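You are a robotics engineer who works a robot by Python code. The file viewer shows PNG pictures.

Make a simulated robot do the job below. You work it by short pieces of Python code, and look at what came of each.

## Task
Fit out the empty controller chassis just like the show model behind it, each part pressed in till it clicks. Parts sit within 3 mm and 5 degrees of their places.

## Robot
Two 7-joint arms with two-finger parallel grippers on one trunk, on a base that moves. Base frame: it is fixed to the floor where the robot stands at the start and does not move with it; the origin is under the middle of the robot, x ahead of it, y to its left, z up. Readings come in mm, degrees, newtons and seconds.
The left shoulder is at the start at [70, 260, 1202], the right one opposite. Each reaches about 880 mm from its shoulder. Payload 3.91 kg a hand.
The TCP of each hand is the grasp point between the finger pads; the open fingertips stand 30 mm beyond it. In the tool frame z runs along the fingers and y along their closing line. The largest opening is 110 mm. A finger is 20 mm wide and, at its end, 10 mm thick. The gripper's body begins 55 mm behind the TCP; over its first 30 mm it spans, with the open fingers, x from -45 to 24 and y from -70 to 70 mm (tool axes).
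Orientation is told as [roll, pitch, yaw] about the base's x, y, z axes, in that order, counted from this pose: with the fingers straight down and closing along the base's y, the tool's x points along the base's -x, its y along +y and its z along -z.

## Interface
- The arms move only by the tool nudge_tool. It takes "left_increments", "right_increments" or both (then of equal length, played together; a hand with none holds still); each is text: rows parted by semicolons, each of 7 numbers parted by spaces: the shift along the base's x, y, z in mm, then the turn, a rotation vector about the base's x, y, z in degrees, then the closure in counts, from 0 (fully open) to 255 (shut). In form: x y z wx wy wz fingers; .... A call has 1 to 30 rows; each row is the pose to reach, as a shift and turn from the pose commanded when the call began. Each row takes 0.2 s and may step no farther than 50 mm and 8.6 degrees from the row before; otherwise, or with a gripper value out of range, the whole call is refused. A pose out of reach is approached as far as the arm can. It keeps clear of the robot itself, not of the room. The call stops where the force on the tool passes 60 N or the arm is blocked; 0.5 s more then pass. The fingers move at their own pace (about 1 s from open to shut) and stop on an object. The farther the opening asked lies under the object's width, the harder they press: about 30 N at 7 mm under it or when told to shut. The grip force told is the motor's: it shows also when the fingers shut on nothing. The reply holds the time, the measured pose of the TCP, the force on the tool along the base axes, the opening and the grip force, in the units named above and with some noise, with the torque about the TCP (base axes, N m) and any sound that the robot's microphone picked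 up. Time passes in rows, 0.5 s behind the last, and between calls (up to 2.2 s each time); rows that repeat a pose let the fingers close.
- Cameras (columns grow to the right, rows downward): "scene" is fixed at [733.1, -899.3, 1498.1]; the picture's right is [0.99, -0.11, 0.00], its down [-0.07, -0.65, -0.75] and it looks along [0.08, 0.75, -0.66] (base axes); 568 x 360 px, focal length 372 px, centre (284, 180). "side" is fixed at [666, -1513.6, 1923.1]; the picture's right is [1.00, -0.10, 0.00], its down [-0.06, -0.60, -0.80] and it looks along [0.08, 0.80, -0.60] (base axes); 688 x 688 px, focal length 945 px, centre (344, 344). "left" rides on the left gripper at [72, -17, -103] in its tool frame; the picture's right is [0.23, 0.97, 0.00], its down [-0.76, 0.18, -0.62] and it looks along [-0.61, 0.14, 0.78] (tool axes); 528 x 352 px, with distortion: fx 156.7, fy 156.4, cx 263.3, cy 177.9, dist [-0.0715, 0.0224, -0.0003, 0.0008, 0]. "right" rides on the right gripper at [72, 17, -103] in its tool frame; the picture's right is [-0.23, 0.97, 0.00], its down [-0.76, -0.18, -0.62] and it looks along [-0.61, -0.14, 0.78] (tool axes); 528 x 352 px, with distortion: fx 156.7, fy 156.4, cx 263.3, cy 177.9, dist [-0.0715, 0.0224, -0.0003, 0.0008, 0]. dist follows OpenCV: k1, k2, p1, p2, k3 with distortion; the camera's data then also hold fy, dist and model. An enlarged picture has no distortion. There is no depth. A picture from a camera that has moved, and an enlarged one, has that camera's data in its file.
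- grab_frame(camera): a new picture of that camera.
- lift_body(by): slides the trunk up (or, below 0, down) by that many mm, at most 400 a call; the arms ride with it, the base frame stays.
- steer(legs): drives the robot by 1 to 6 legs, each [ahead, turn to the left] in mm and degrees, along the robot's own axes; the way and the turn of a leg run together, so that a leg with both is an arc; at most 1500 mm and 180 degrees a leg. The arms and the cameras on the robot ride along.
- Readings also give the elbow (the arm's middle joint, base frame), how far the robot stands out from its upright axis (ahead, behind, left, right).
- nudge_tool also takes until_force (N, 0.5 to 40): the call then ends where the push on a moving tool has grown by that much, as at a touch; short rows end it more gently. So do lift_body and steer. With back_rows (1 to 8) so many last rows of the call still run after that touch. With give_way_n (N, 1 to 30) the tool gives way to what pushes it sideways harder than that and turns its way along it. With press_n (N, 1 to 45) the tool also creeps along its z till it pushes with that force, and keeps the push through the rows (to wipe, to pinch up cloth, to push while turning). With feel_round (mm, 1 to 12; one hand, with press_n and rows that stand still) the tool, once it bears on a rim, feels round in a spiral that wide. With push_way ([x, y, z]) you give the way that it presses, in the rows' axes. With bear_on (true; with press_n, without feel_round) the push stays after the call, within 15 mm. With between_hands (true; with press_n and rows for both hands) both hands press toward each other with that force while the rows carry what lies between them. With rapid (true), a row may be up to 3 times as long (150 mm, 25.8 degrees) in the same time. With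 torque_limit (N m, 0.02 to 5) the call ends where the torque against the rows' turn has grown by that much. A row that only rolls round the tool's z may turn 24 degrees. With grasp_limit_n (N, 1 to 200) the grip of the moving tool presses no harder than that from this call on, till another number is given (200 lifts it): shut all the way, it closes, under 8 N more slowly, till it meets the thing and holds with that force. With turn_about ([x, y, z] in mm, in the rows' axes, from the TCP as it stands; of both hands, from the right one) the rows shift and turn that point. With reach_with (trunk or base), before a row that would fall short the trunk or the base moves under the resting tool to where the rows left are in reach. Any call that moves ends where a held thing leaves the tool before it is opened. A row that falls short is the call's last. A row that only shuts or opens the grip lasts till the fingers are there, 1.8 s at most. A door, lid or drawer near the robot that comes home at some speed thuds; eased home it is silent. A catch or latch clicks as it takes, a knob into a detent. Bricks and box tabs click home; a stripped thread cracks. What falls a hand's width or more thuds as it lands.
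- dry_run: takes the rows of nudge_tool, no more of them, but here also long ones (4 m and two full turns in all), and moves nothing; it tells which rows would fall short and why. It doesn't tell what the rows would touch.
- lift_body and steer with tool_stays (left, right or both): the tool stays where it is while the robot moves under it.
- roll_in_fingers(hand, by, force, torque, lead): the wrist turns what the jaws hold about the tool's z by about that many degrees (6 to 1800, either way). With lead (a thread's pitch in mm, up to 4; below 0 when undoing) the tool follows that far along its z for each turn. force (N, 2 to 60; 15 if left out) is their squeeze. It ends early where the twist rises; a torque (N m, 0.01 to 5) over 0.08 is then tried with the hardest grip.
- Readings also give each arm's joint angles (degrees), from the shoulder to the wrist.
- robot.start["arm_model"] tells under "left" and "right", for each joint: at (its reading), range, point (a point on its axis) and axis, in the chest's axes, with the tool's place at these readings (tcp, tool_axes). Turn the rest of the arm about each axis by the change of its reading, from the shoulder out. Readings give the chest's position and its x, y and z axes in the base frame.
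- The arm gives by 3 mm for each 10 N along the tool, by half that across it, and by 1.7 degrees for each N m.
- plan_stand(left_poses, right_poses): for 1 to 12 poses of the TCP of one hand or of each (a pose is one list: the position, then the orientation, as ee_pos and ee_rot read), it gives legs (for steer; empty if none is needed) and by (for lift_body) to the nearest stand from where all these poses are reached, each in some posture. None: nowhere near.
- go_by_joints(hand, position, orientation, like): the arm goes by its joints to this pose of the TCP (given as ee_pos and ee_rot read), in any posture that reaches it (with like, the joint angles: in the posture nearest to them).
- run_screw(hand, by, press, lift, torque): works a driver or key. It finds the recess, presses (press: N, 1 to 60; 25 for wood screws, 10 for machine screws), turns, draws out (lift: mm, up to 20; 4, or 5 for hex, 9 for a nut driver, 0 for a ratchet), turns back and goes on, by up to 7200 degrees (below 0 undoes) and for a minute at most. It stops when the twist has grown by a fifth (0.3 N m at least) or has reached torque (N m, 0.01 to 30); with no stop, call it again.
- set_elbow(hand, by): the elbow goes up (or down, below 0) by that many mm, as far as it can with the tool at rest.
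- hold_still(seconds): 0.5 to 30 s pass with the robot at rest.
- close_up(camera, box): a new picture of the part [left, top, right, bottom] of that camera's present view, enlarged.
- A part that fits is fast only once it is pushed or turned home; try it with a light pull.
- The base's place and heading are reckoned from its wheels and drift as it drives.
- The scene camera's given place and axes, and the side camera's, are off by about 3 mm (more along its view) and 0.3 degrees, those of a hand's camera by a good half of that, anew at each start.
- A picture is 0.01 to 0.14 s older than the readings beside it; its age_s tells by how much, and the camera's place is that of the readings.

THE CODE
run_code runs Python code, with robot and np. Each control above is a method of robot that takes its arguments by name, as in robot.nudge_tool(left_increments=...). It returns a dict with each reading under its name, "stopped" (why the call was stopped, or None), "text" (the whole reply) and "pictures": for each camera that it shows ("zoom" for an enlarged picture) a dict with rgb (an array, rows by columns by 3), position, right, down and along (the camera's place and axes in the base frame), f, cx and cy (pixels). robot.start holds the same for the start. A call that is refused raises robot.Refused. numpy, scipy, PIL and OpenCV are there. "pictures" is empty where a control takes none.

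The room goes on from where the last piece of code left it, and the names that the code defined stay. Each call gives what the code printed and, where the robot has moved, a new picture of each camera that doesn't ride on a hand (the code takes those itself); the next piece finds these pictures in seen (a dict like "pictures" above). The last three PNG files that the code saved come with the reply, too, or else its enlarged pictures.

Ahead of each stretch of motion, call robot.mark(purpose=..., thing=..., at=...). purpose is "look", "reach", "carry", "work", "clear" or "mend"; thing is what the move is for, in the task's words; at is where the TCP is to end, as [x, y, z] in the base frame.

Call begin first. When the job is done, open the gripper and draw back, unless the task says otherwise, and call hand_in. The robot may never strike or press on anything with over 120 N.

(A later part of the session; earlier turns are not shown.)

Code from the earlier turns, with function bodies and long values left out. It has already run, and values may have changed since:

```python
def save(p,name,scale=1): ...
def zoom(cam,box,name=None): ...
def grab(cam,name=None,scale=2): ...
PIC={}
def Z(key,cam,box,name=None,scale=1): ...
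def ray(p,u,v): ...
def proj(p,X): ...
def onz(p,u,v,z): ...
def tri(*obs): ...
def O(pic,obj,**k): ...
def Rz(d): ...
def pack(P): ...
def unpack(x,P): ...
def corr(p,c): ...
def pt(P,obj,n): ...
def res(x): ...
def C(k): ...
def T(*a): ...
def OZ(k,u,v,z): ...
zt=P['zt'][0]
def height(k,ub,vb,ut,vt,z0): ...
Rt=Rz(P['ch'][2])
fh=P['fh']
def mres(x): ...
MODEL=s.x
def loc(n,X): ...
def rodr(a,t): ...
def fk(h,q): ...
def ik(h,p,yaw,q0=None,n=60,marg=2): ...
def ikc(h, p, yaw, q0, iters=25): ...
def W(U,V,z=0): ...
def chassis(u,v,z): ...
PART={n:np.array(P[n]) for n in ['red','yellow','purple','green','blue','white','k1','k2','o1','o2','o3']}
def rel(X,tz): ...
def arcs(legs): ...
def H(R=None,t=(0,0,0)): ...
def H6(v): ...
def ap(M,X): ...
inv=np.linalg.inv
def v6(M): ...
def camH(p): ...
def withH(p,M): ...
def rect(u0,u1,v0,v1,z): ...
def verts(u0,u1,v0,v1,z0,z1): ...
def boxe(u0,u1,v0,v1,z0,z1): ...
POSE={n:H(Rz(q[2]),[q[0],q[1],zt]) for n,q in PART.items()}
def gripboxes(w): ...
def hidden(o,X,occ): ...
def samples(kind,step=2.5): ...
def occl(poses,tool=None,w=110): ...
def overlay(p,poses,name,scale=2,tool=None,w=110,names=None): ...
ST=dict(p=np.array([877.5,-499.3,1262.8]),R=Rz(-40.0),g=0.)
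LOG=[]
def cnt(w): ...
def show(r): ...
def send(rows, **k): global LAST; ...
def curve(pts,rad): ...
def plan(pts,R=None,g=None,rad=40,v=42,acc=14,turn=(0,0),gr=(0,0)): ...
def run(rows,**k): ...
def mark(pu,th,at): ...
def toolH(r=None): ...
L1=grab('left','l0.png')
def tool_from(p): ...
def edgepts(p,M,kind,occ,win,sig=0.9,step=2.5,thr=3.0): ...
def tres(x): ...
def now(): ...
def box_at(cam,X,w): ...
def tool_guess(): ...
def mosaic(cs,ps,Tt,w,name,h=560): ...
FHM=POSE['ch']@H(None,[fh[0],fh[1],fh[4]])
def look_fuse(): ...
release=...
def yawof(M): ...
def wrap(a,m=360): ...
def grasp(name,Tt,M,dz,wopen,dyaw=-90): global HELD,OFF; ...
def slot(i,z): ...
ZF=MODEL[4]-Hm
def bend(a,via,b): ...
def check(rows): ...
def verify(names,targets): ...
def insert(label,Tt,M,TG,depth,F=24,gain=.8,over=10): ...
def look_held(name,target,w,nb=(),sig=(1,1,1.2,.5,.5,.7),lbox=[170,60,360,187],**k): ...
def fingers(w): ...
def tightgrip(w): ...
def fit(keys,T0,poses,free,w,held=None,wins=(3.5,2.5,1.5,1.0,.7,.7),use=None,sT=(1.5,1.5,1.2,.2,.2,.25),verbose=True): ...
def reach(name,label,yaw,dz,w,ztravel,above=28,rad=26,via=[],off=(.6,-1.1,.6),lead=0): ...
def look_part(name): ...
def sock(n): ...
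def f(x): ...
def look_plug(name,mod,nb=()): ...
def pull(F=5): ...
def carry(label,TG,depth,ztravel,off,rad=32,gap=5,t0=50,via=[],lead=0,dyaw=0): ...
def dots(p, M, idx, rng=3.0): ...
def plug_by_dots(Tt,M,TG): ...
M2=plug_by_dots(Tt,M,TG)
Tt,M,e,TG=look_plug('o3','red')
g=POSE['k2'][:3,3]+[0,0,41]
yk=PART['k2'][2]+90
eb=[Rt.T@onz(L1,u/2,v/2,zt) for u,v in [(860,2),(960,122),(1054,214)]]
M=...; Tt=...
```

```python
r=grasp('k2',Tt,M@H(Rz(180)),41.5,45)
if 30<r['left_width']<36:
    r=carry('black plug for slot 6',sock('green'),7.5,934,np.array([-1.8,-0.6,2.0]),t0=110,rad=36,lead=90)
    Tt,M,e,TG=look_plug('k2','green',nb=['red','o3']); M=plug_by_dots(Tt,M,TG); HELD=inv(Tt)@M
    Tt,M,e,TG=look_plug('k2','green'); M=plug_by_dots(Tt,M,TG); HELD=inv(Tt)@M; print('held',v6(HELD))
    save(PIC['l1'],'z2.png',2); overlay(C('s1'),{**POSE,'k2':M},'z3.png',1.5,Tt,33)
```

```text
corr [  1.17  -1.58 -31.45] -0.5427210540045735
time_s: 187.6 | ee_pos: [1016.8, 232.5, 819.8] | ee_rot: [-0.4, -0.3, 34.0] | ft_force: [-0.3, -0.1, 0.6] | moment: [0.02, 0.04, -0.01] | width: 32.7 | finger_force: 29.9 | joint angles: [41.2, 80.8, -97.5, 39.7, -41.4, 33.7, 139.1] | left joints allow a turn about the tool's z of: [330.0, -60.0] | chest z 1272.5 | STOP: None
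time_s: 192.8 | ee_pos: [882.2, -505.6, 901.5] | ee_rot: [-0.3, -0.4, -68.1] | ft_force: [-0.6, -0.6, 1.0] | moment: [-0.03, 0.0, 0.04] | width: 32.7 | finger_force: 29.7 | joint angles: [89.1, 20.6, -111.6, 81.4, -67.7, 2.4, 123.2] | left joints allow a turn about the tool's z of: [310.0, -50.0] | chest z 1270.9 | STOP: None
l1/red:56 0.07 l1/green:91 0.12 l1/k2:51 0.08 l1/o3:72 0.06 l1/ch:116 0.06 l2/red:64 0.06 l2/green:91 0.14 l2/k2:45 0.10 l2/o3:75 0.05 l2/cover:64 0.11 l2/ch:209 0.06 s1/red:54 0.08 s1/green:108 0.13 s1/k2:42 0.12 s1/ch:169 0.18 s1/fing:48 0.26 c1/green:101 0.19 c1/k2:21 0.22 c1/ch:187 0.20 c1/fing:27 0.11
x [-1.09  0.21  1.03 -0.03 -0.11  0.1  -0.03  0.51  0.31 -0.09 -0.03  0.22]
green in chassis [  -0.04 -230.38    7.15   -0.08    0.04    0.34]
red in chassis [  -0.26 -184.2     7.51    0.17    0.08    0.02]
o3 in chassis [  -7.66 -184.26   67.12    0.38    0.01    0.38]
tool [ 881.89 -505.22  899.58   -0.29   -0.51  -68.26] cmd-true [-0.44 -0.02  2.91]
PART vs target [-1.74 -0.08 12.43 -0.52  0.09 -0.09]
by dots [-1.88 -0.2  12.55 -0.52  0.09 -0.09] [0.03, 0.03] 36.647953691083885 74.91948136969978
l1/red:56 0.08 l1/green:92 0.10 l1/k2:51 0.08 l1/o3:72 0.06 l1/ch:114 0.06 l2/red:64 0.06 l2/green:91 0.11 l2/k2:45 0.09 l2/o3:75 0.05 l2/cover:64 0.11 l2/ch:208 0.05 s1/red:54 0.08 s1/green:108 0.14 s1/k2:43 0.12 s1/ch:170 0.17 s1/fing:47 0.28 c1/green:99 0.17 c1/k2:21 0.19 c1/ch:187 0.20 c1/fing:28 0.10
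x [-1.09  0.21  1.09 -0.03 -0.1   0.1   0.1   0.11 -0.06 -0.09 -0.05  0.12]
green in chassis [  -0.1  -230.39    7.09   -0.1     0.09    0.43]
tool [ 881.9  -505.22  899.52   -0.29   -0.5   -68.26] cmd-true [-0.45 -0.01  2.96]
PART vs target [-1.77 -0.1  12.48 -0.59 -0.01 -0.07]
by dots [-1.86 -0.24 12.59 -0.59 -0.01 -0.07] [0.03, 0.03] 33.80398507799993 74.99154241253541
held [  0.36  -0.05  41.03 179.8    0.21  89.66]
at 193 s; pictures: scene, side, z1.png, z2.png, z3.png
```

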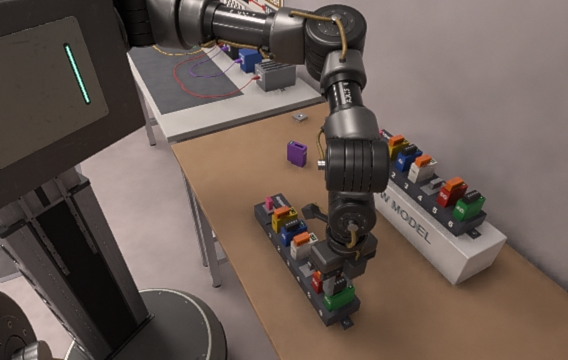

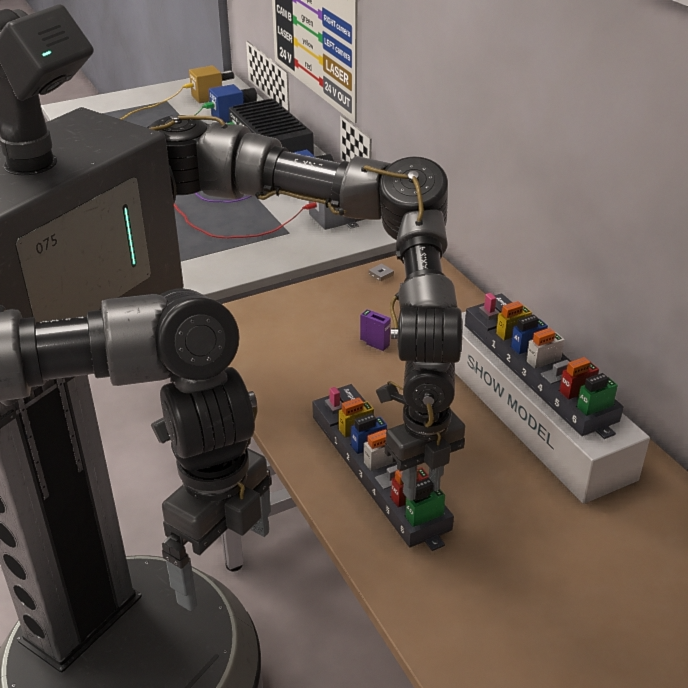

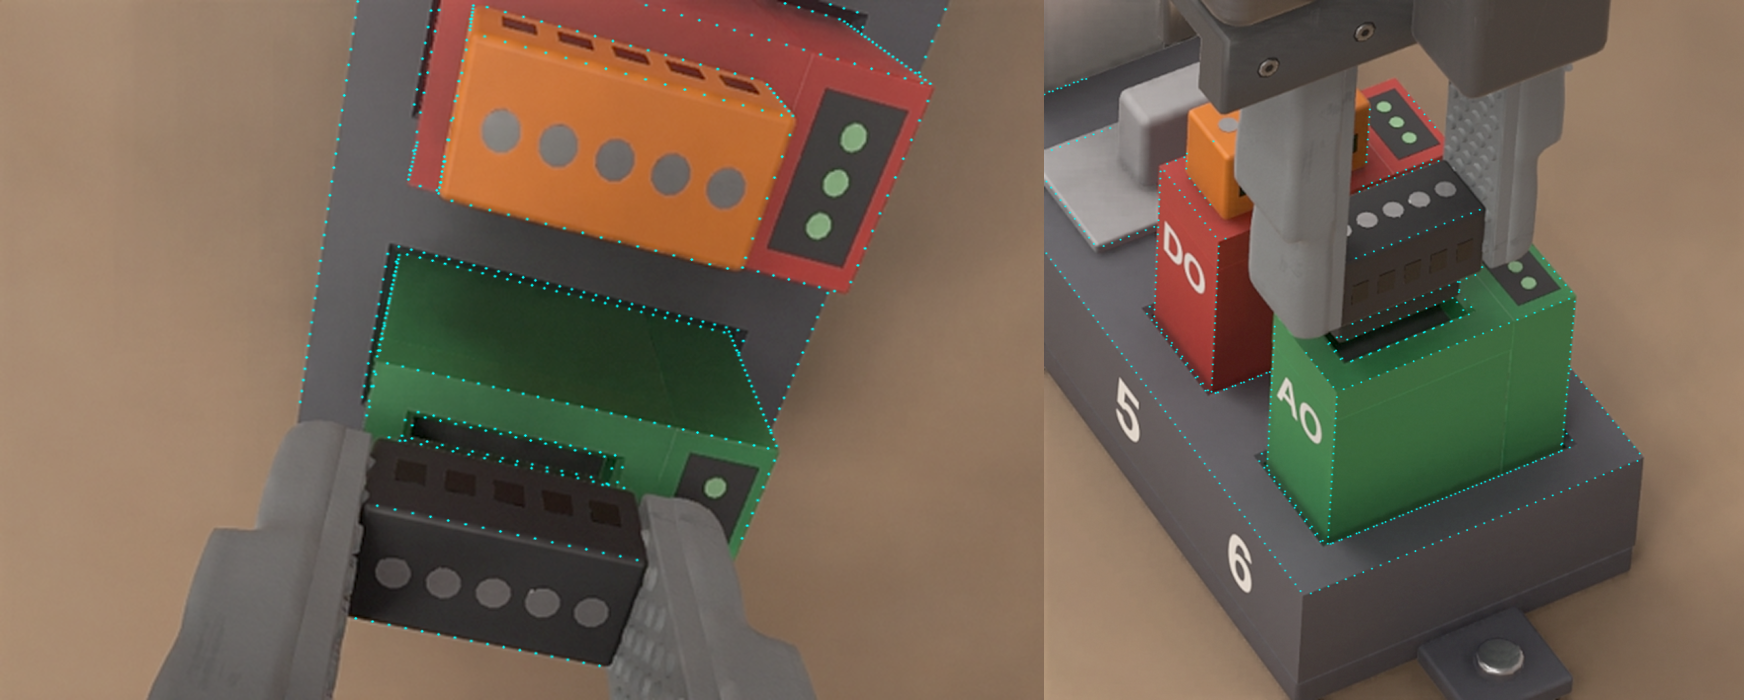

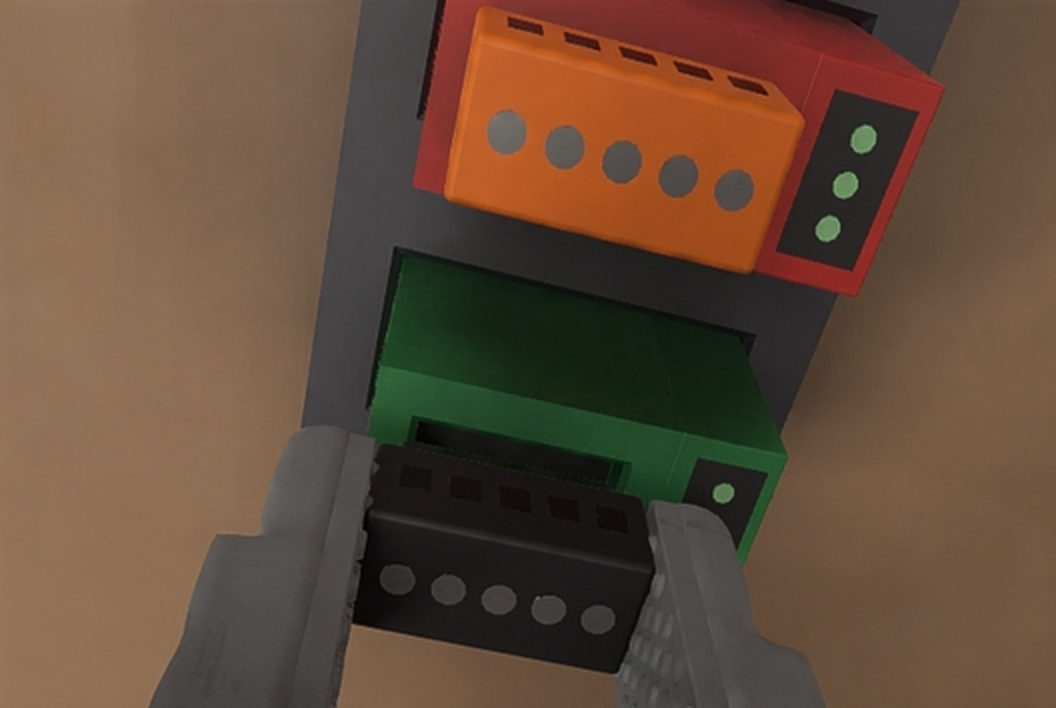

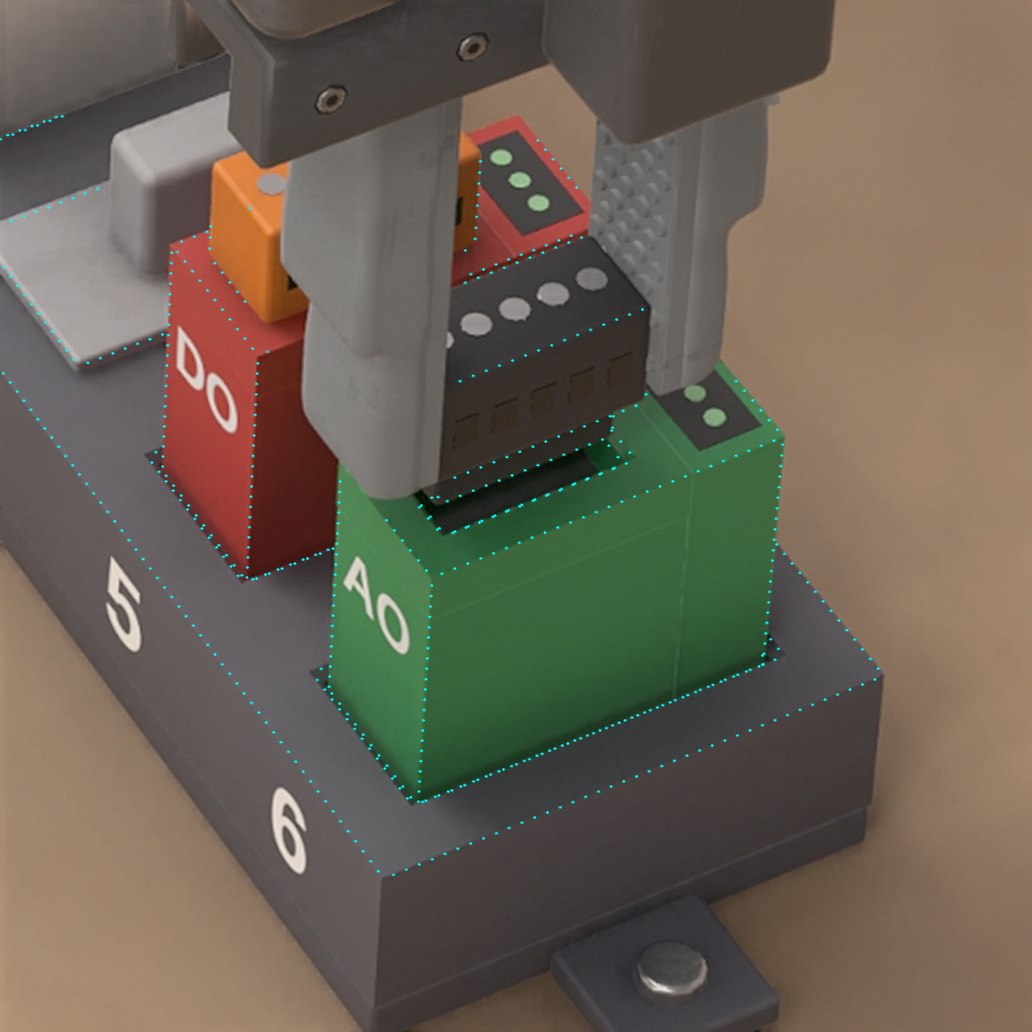

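```python
r=insert('black plug for slot 6',Tt,M,TG,7.5,F=22,gain=.8,over=11)
Tt,M,e,TG=look_plug('k2','green'); M=plug_by_dots(Tt,M,TG); e=v6(inv(TG)@M)
if 'snap' in r['text'] and abs(e[2])<1.2 and pull(6):
    POSE['k2']=TG@H(None,[0,0,.2])
    release('black plug for slot 6',52)
    end=np.array([880,-485,1090.]); rows=plan([ST['p']+[0,0,60],end],g=0,gr=(30,20)); check(rows)
    mark('clear','controller chassis',end); r=run(rows)
    Z('f1','side',[302,372,417,487],'z1.png',1.5); Z('f2','side',[350,440,465,555],'z2.png',1.5); Z('f3','side',[295,250,655,610],'z3.png',1.5)
```

```text
gap 5.092566582414065
time_s: 195.3 | ee_pos: [883.6, -505.6, 889.3] | ee_rot: [0.0, -0.2, -68.1] | ft_force: [2.8, 1.1, 19.2] | moment: [0.0, -0.03, 0.01] | width: 32.7 | finger_force: 29.8 | joint angles: [87.6, 19.9, -112.0, 79.3, -67.0, 1.8, 122.0] | left joints allow a turn about the tool's z of: [310.0, -60.0] | heard: snap | chest z 1271.1 | STOP: None
l1/red:52 0.07 l1/green:61 0.06 l1/k2:39 0.06 l1/o3:75 0.05 l1/ch:109 0.05 l2/red:58 0.07 l2/green:59 0.05 l2/k2:34 0.13 l2/o3:74 0.07 l2/cover:59 0.06 l2/ch:196 0.04 s1/red:36 0.05 s1/green:72 0.13 s1/k2:30 0.10 s1/ch:158 0.17 s1/fing:46 0.22 c1/green:70 0.14 c1/ch:164 0.22 c1/fing:21 0.11
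x [-1.27  0.53  1.21 -0.12 -0.13  0.05  0.02  0.1  -0.04 -0.06 -0.03  0.06]
green in chassis [  -0.16 -230.42    7.06    0.     -0.06    0.46]
tool [ 883.13 -505.01  887.1     0.15   -0.34  -68.19] cmd-true [-0.33  0.37 -7.71]
PART vs target [-0.06 -0.13  0.18 -0.61 -0.33  0.05]
by dots [-0.03 -0.28  0.18 -0.61 -0.33  0.05] [0.03, 0.03] 36.213891334604654 75.77283713326196
time_s: 195.9 | ee_pos: [883.9, -505.7, 889.3] | ee_rot: [0.0, 0.0, -68.3] | ft_force: [1.4, 0.0, 1.2] | moment: [-0.05, -0.05, 0.02] | width: 32.7 | finger_force: 29.9 | joint angles: [87.8, 20.1, -111.8, 79.9, -67.4, 1.7, 122.4] | left joints allow a turn about the tool's z of: [310.0, -50.0] | chest z 1271.2 | STOP: None
PULL UNCLEAR
at 196 s; pictures: scene, side, z1.png
```

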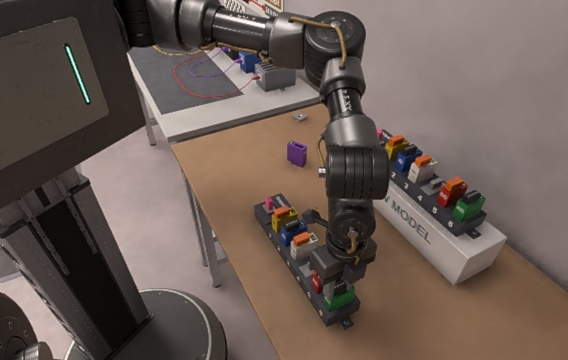

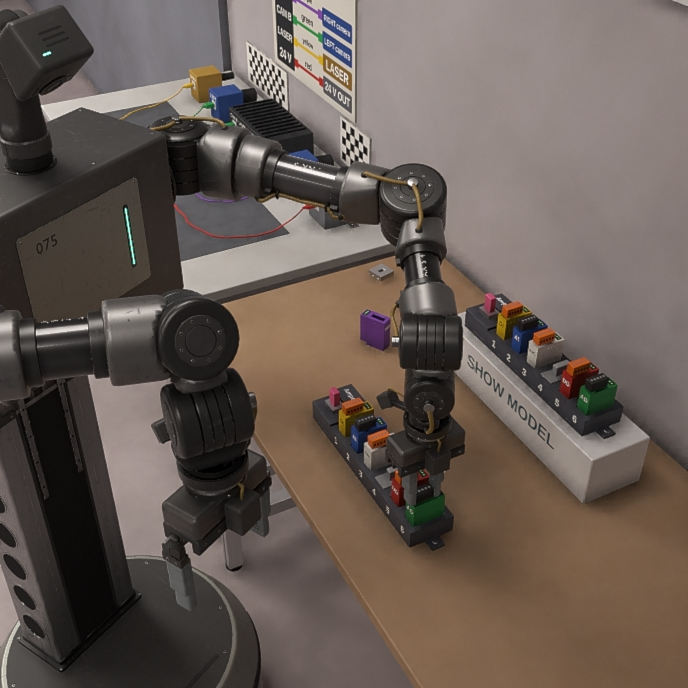

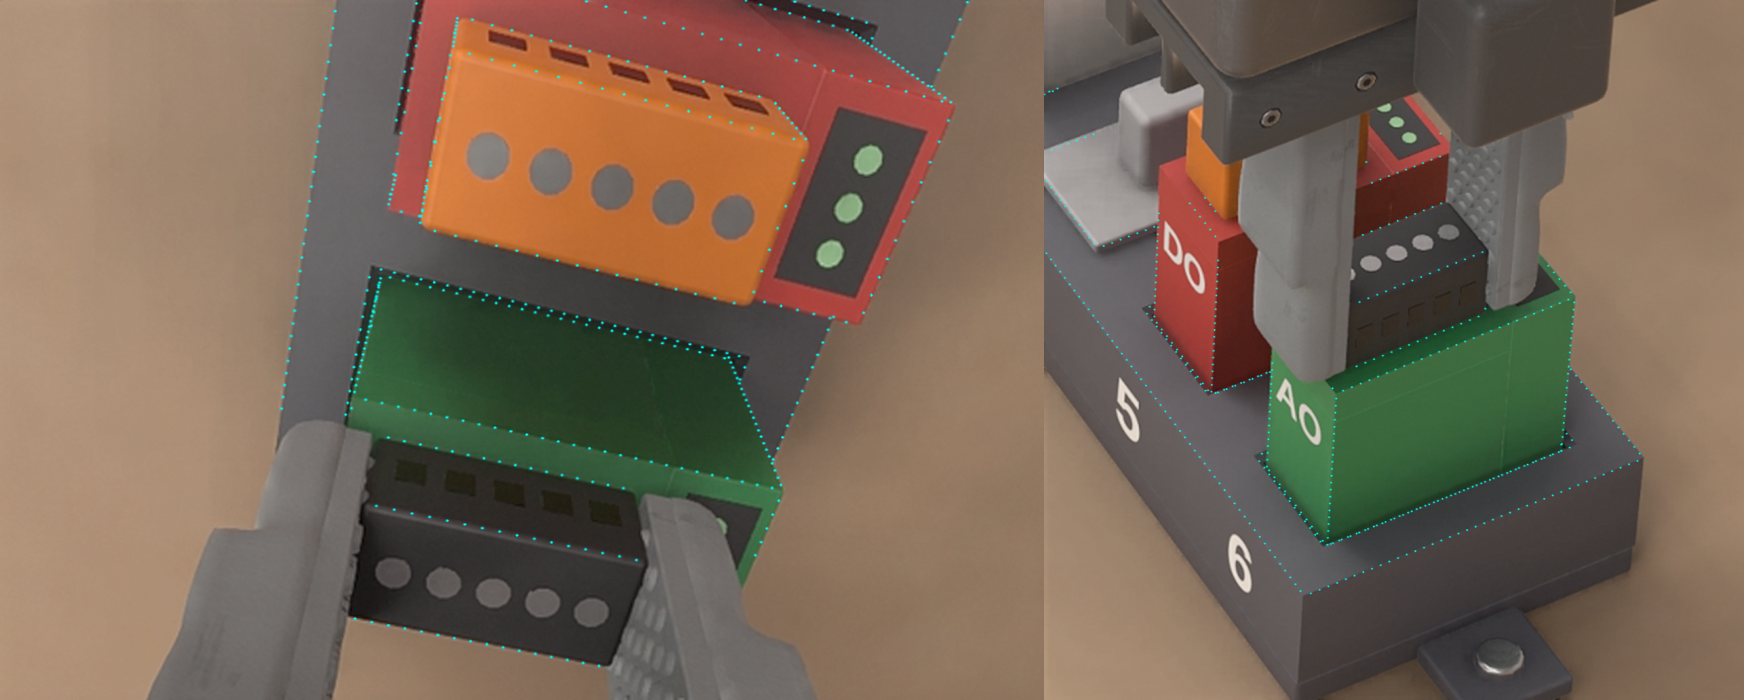

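```python
if pull(6):
    POSE['k2']=TG@H(None,[0,0,.2])
    release('black plug for slot 6',52)
    end=np.array([880,-485,1090.]); rows=plan([ST['p']+[0,0,60],end],g=0,gr=(30,20)); check(rows)
    mark('clear','controller chassis',end); r=run(rows)
    Z('f1','side',[302,372,417,487],'z1.png',1.5); Z('f2','side',[350,440,465,555],'z2.png',1.5); Z('f3','side',[295,240,655,600],'z3.png',1.5)
```

```text
time_s: 196.3 | ee_pos: [883.8, -505.7, 889.3] | ee_rot: [0.0, -0.1, -68.3] | ft_force: [0.8, -0.3, -3.2] | moment: [-0.1, -0.1, 0.0] | width: 32.7 | finger_force: 29.8 | joint angles: [87.8, 20.1, -111.7, 80.0, -67.4, 1.6, 122.4] | left joints allow a turn about the tool's z of: [310.0, -50.0] | chest z 1271.5 | STOP: None
holds
time_s: 197.3 | ee_pos: [883.6, -505.4, 890.9] | ee_rot: [0.0, 0.0, -68.3] | ft_force: [-0.6, -0.3, -0.4] | mean force: [0.74, 0.0, -1.68] | moment: [0.03, 0.05, -0.04] | width: 52.0 | finger_force: 0.0 | joint angles: [87.9, 20.1, -111.6, 80.1, -67.6, 1.8, 122.6] | left joints allow a turn about the tool's z of: [310.0, -50.0] | chest z 1271.6 | STOP: None
time_s: 199.5 | ee_pos: [881.5, -486.6, 1090.3] | ee_rot: [-0.1, 0.1, -68.3] | ft_force: [1.2, -0.4, 0.6] | moment: [0.0, -0.01, 0.0] | width: 109.9 | finger_force: 0.0 | joint angles: [115.5, 22.8, -118.7, 94.5, -70.0, 22.1, 131.5] | left joints allow a turn about the tool's z of: [310.0, -40.0] | chest z 1272.3 | STOP: None
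at 200 s; pictures: scene, side, z1.png, z2.png, z3.png
```

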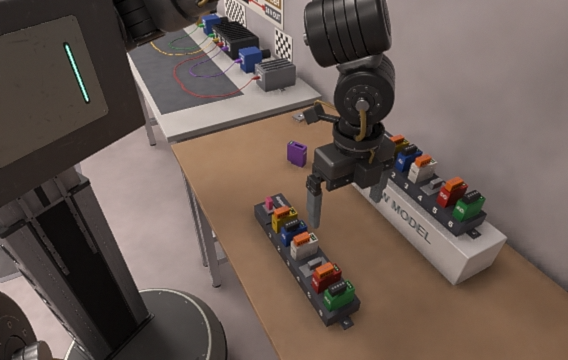

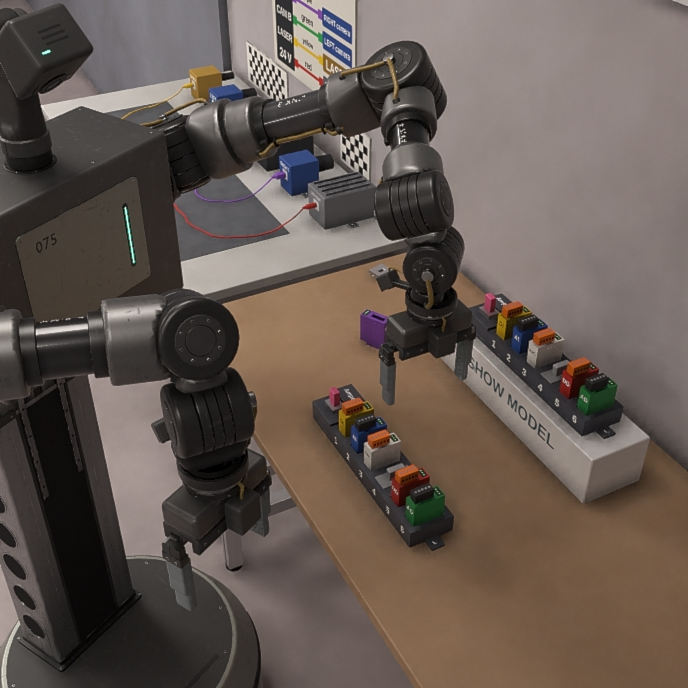

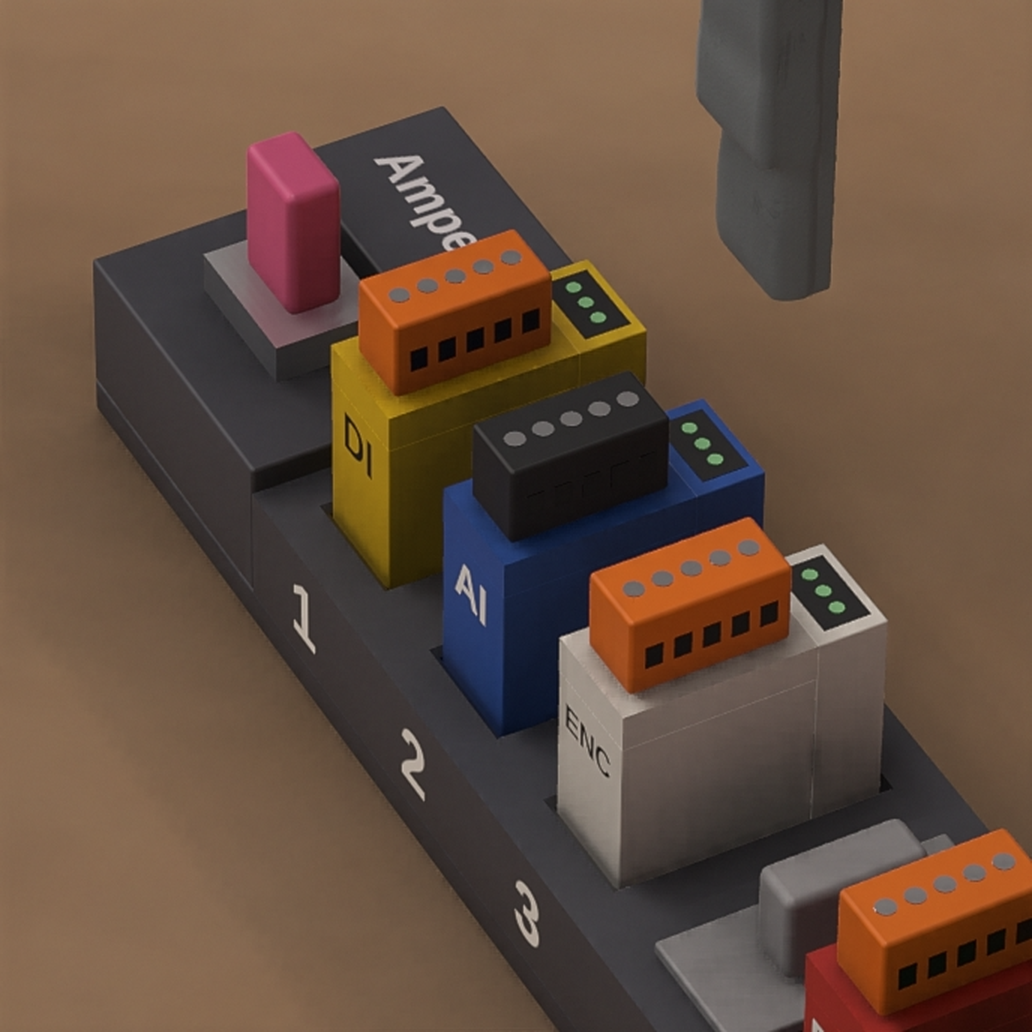

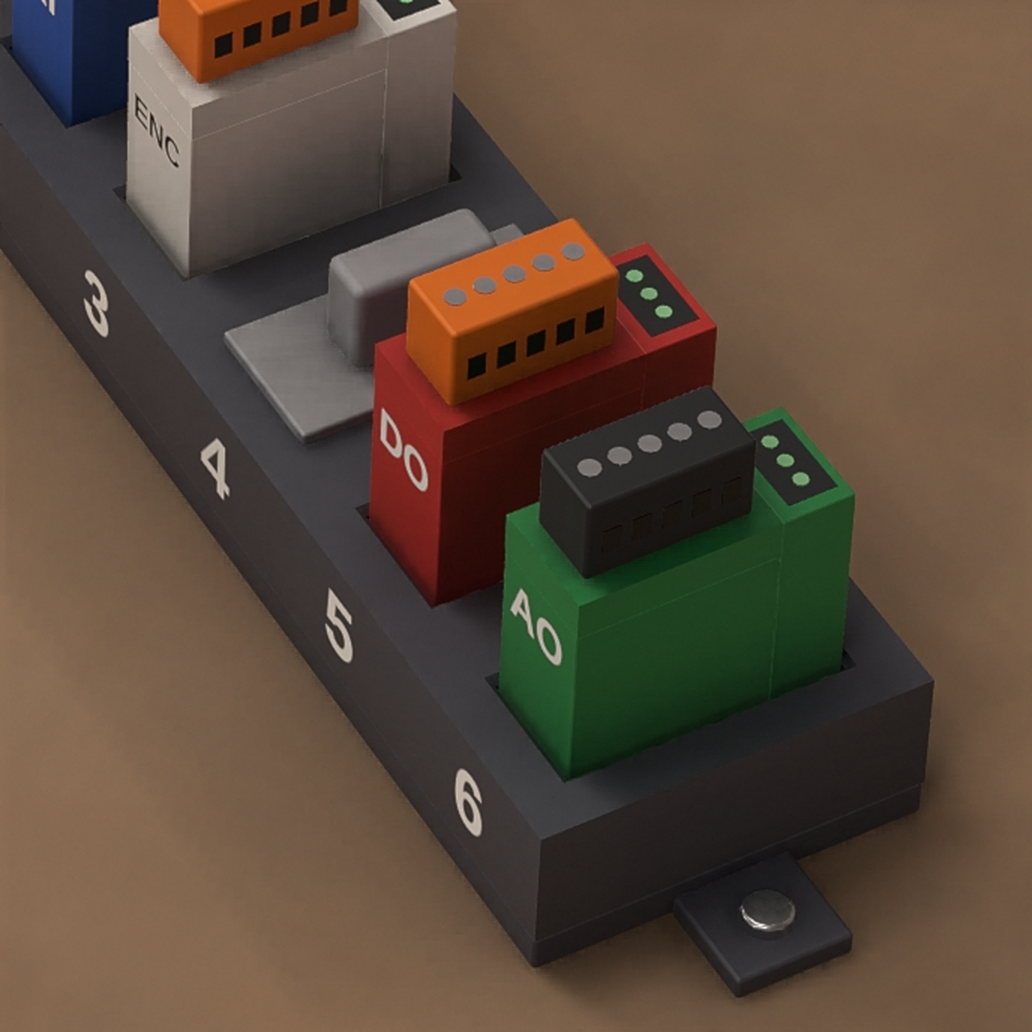

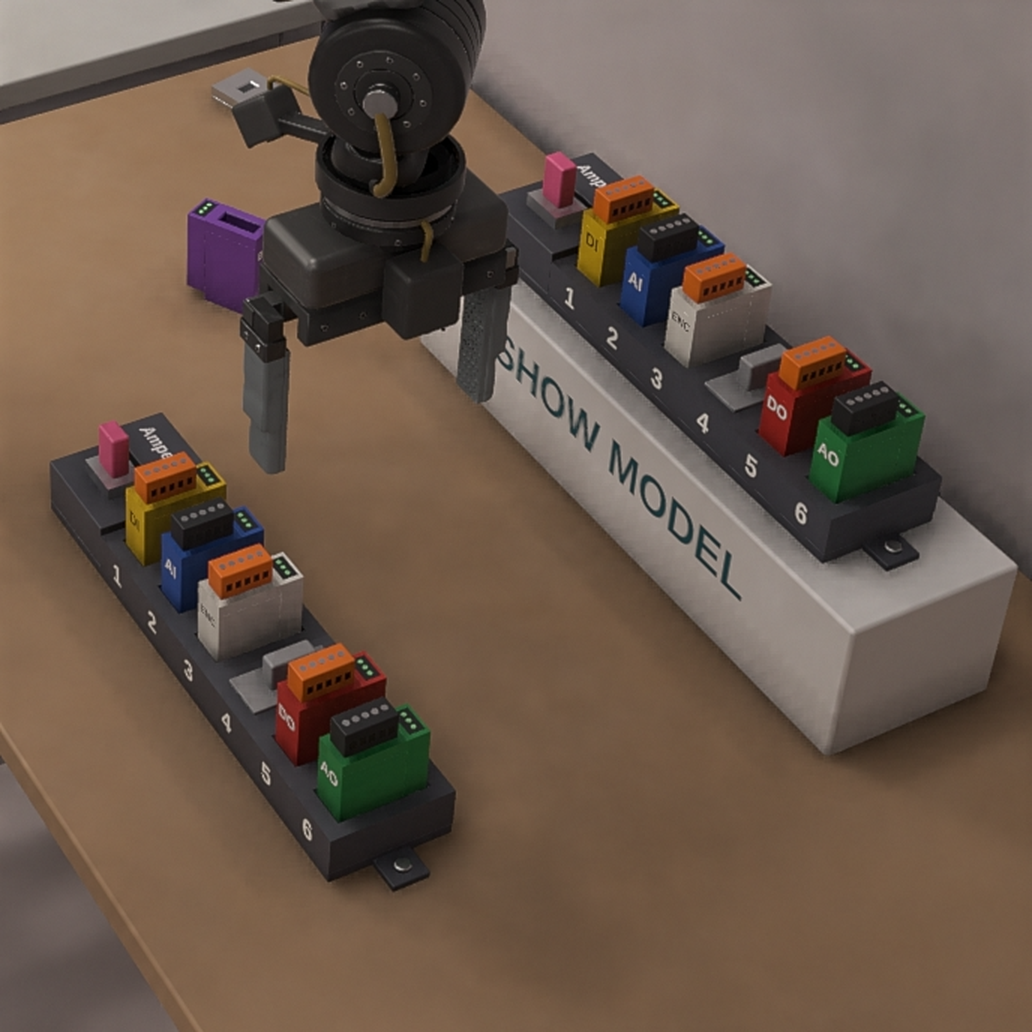

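```python
TGT={'yellow':slot(1,ZF),'blue':slot(2,ZF),'white':slot(3,ZF),'red':slot(5,ZF),'green':slot(6,ZF),'cover':slot(4,MODEL[8]-9.4),'fuse':FHM@H(Rz(-90),[0,0,MODEL[7]-fh[4]-42])}
for n,i in dict(o1=1,k1=2,o2=3,o3=5,k2=6).items(): TGT[n]=slot(i,MODEL[5]-26)@H(None,[MODEL[6],0,0])
Z('l1','left',[190,0,370,120],'z1.png',2)
Tt,ps,cs=fit(['l1','f1','f2'],tool_guess(),POSE,{n:(1,1,1.5,1,1,1) for n in TGT},110,wins=(2.5,1.5,1,.7),verbose=False)
for n in TGT: print(n,v6(inv(TGT[n])@ps[n]))
print([l[2]['text'].split('heard:')[1].split('\n')[0] for l in LOG if 'heard:' in l[2]['text']])
```

```text
yellow [-0.38  0.02  0.87  0.54 -0.14 -0.11]
blue [ 0.14  1.17 -0.97  0.15  0.21  0.54]
white [ 0.19  0.93 -0.57  0.36 -0.05  0.48]
red [ 0.59  1.23 -1.39  0.03 -0.15 -0.1 ]
green [ 0.38  0.69 -1.26 -0.28 -0.22  0.49]
cover [ 0.17  1.3  -0.28  0.18  0.07  0.24]
fuse [-0.07 -0.24  0.1   0.12  0.54  0.26]
o1 [-0.65 -0.1   0.53  0.59 -0.36 -0.53]
k1 [-0.38  0.22  0.5   1.02 -0.43 -0.13]
o2 [-0.87 -0.93  1.65  1.31 -0.52 -0.46]
o3 [ 0.04  1.09 -0.64  0.83 -0.68  0.41]
k2 [-0.3   0.87 -0.68  0.16 -0.35  0.38]
[' snap', ' snap', ' snap', ' snap', ' snap', ' snap', ' snap', ' snap', ' snap', ' snap', ' snap', ' snap']
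at 200 s; pictures: z1.png
```

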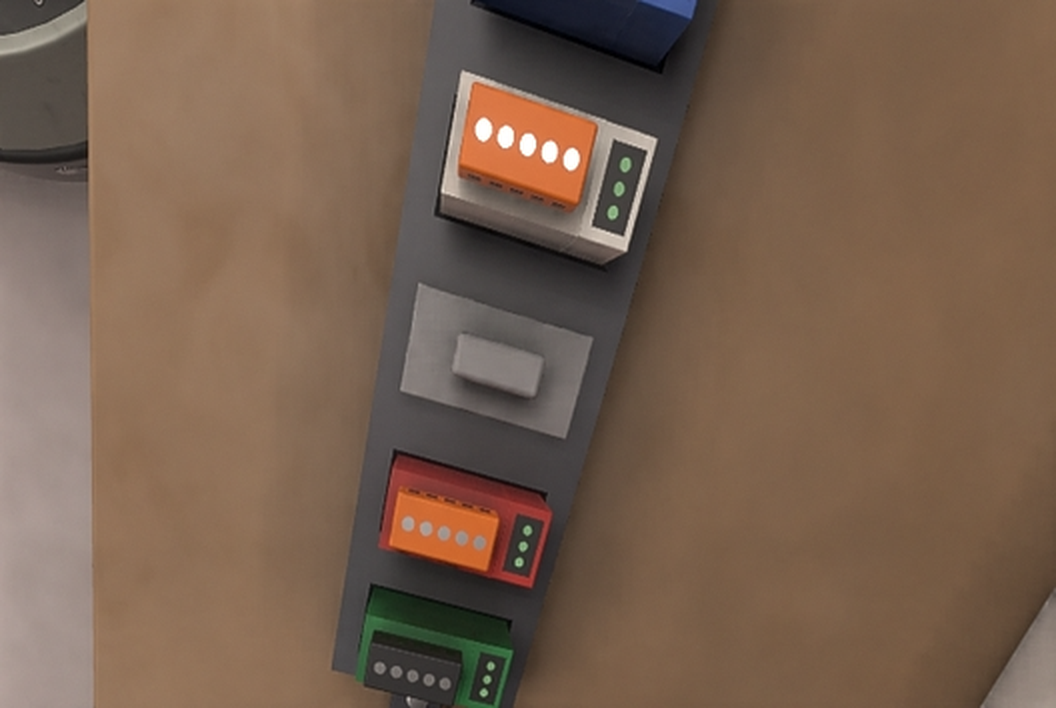

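Request:
hand_in()

```text
Handed in.
```

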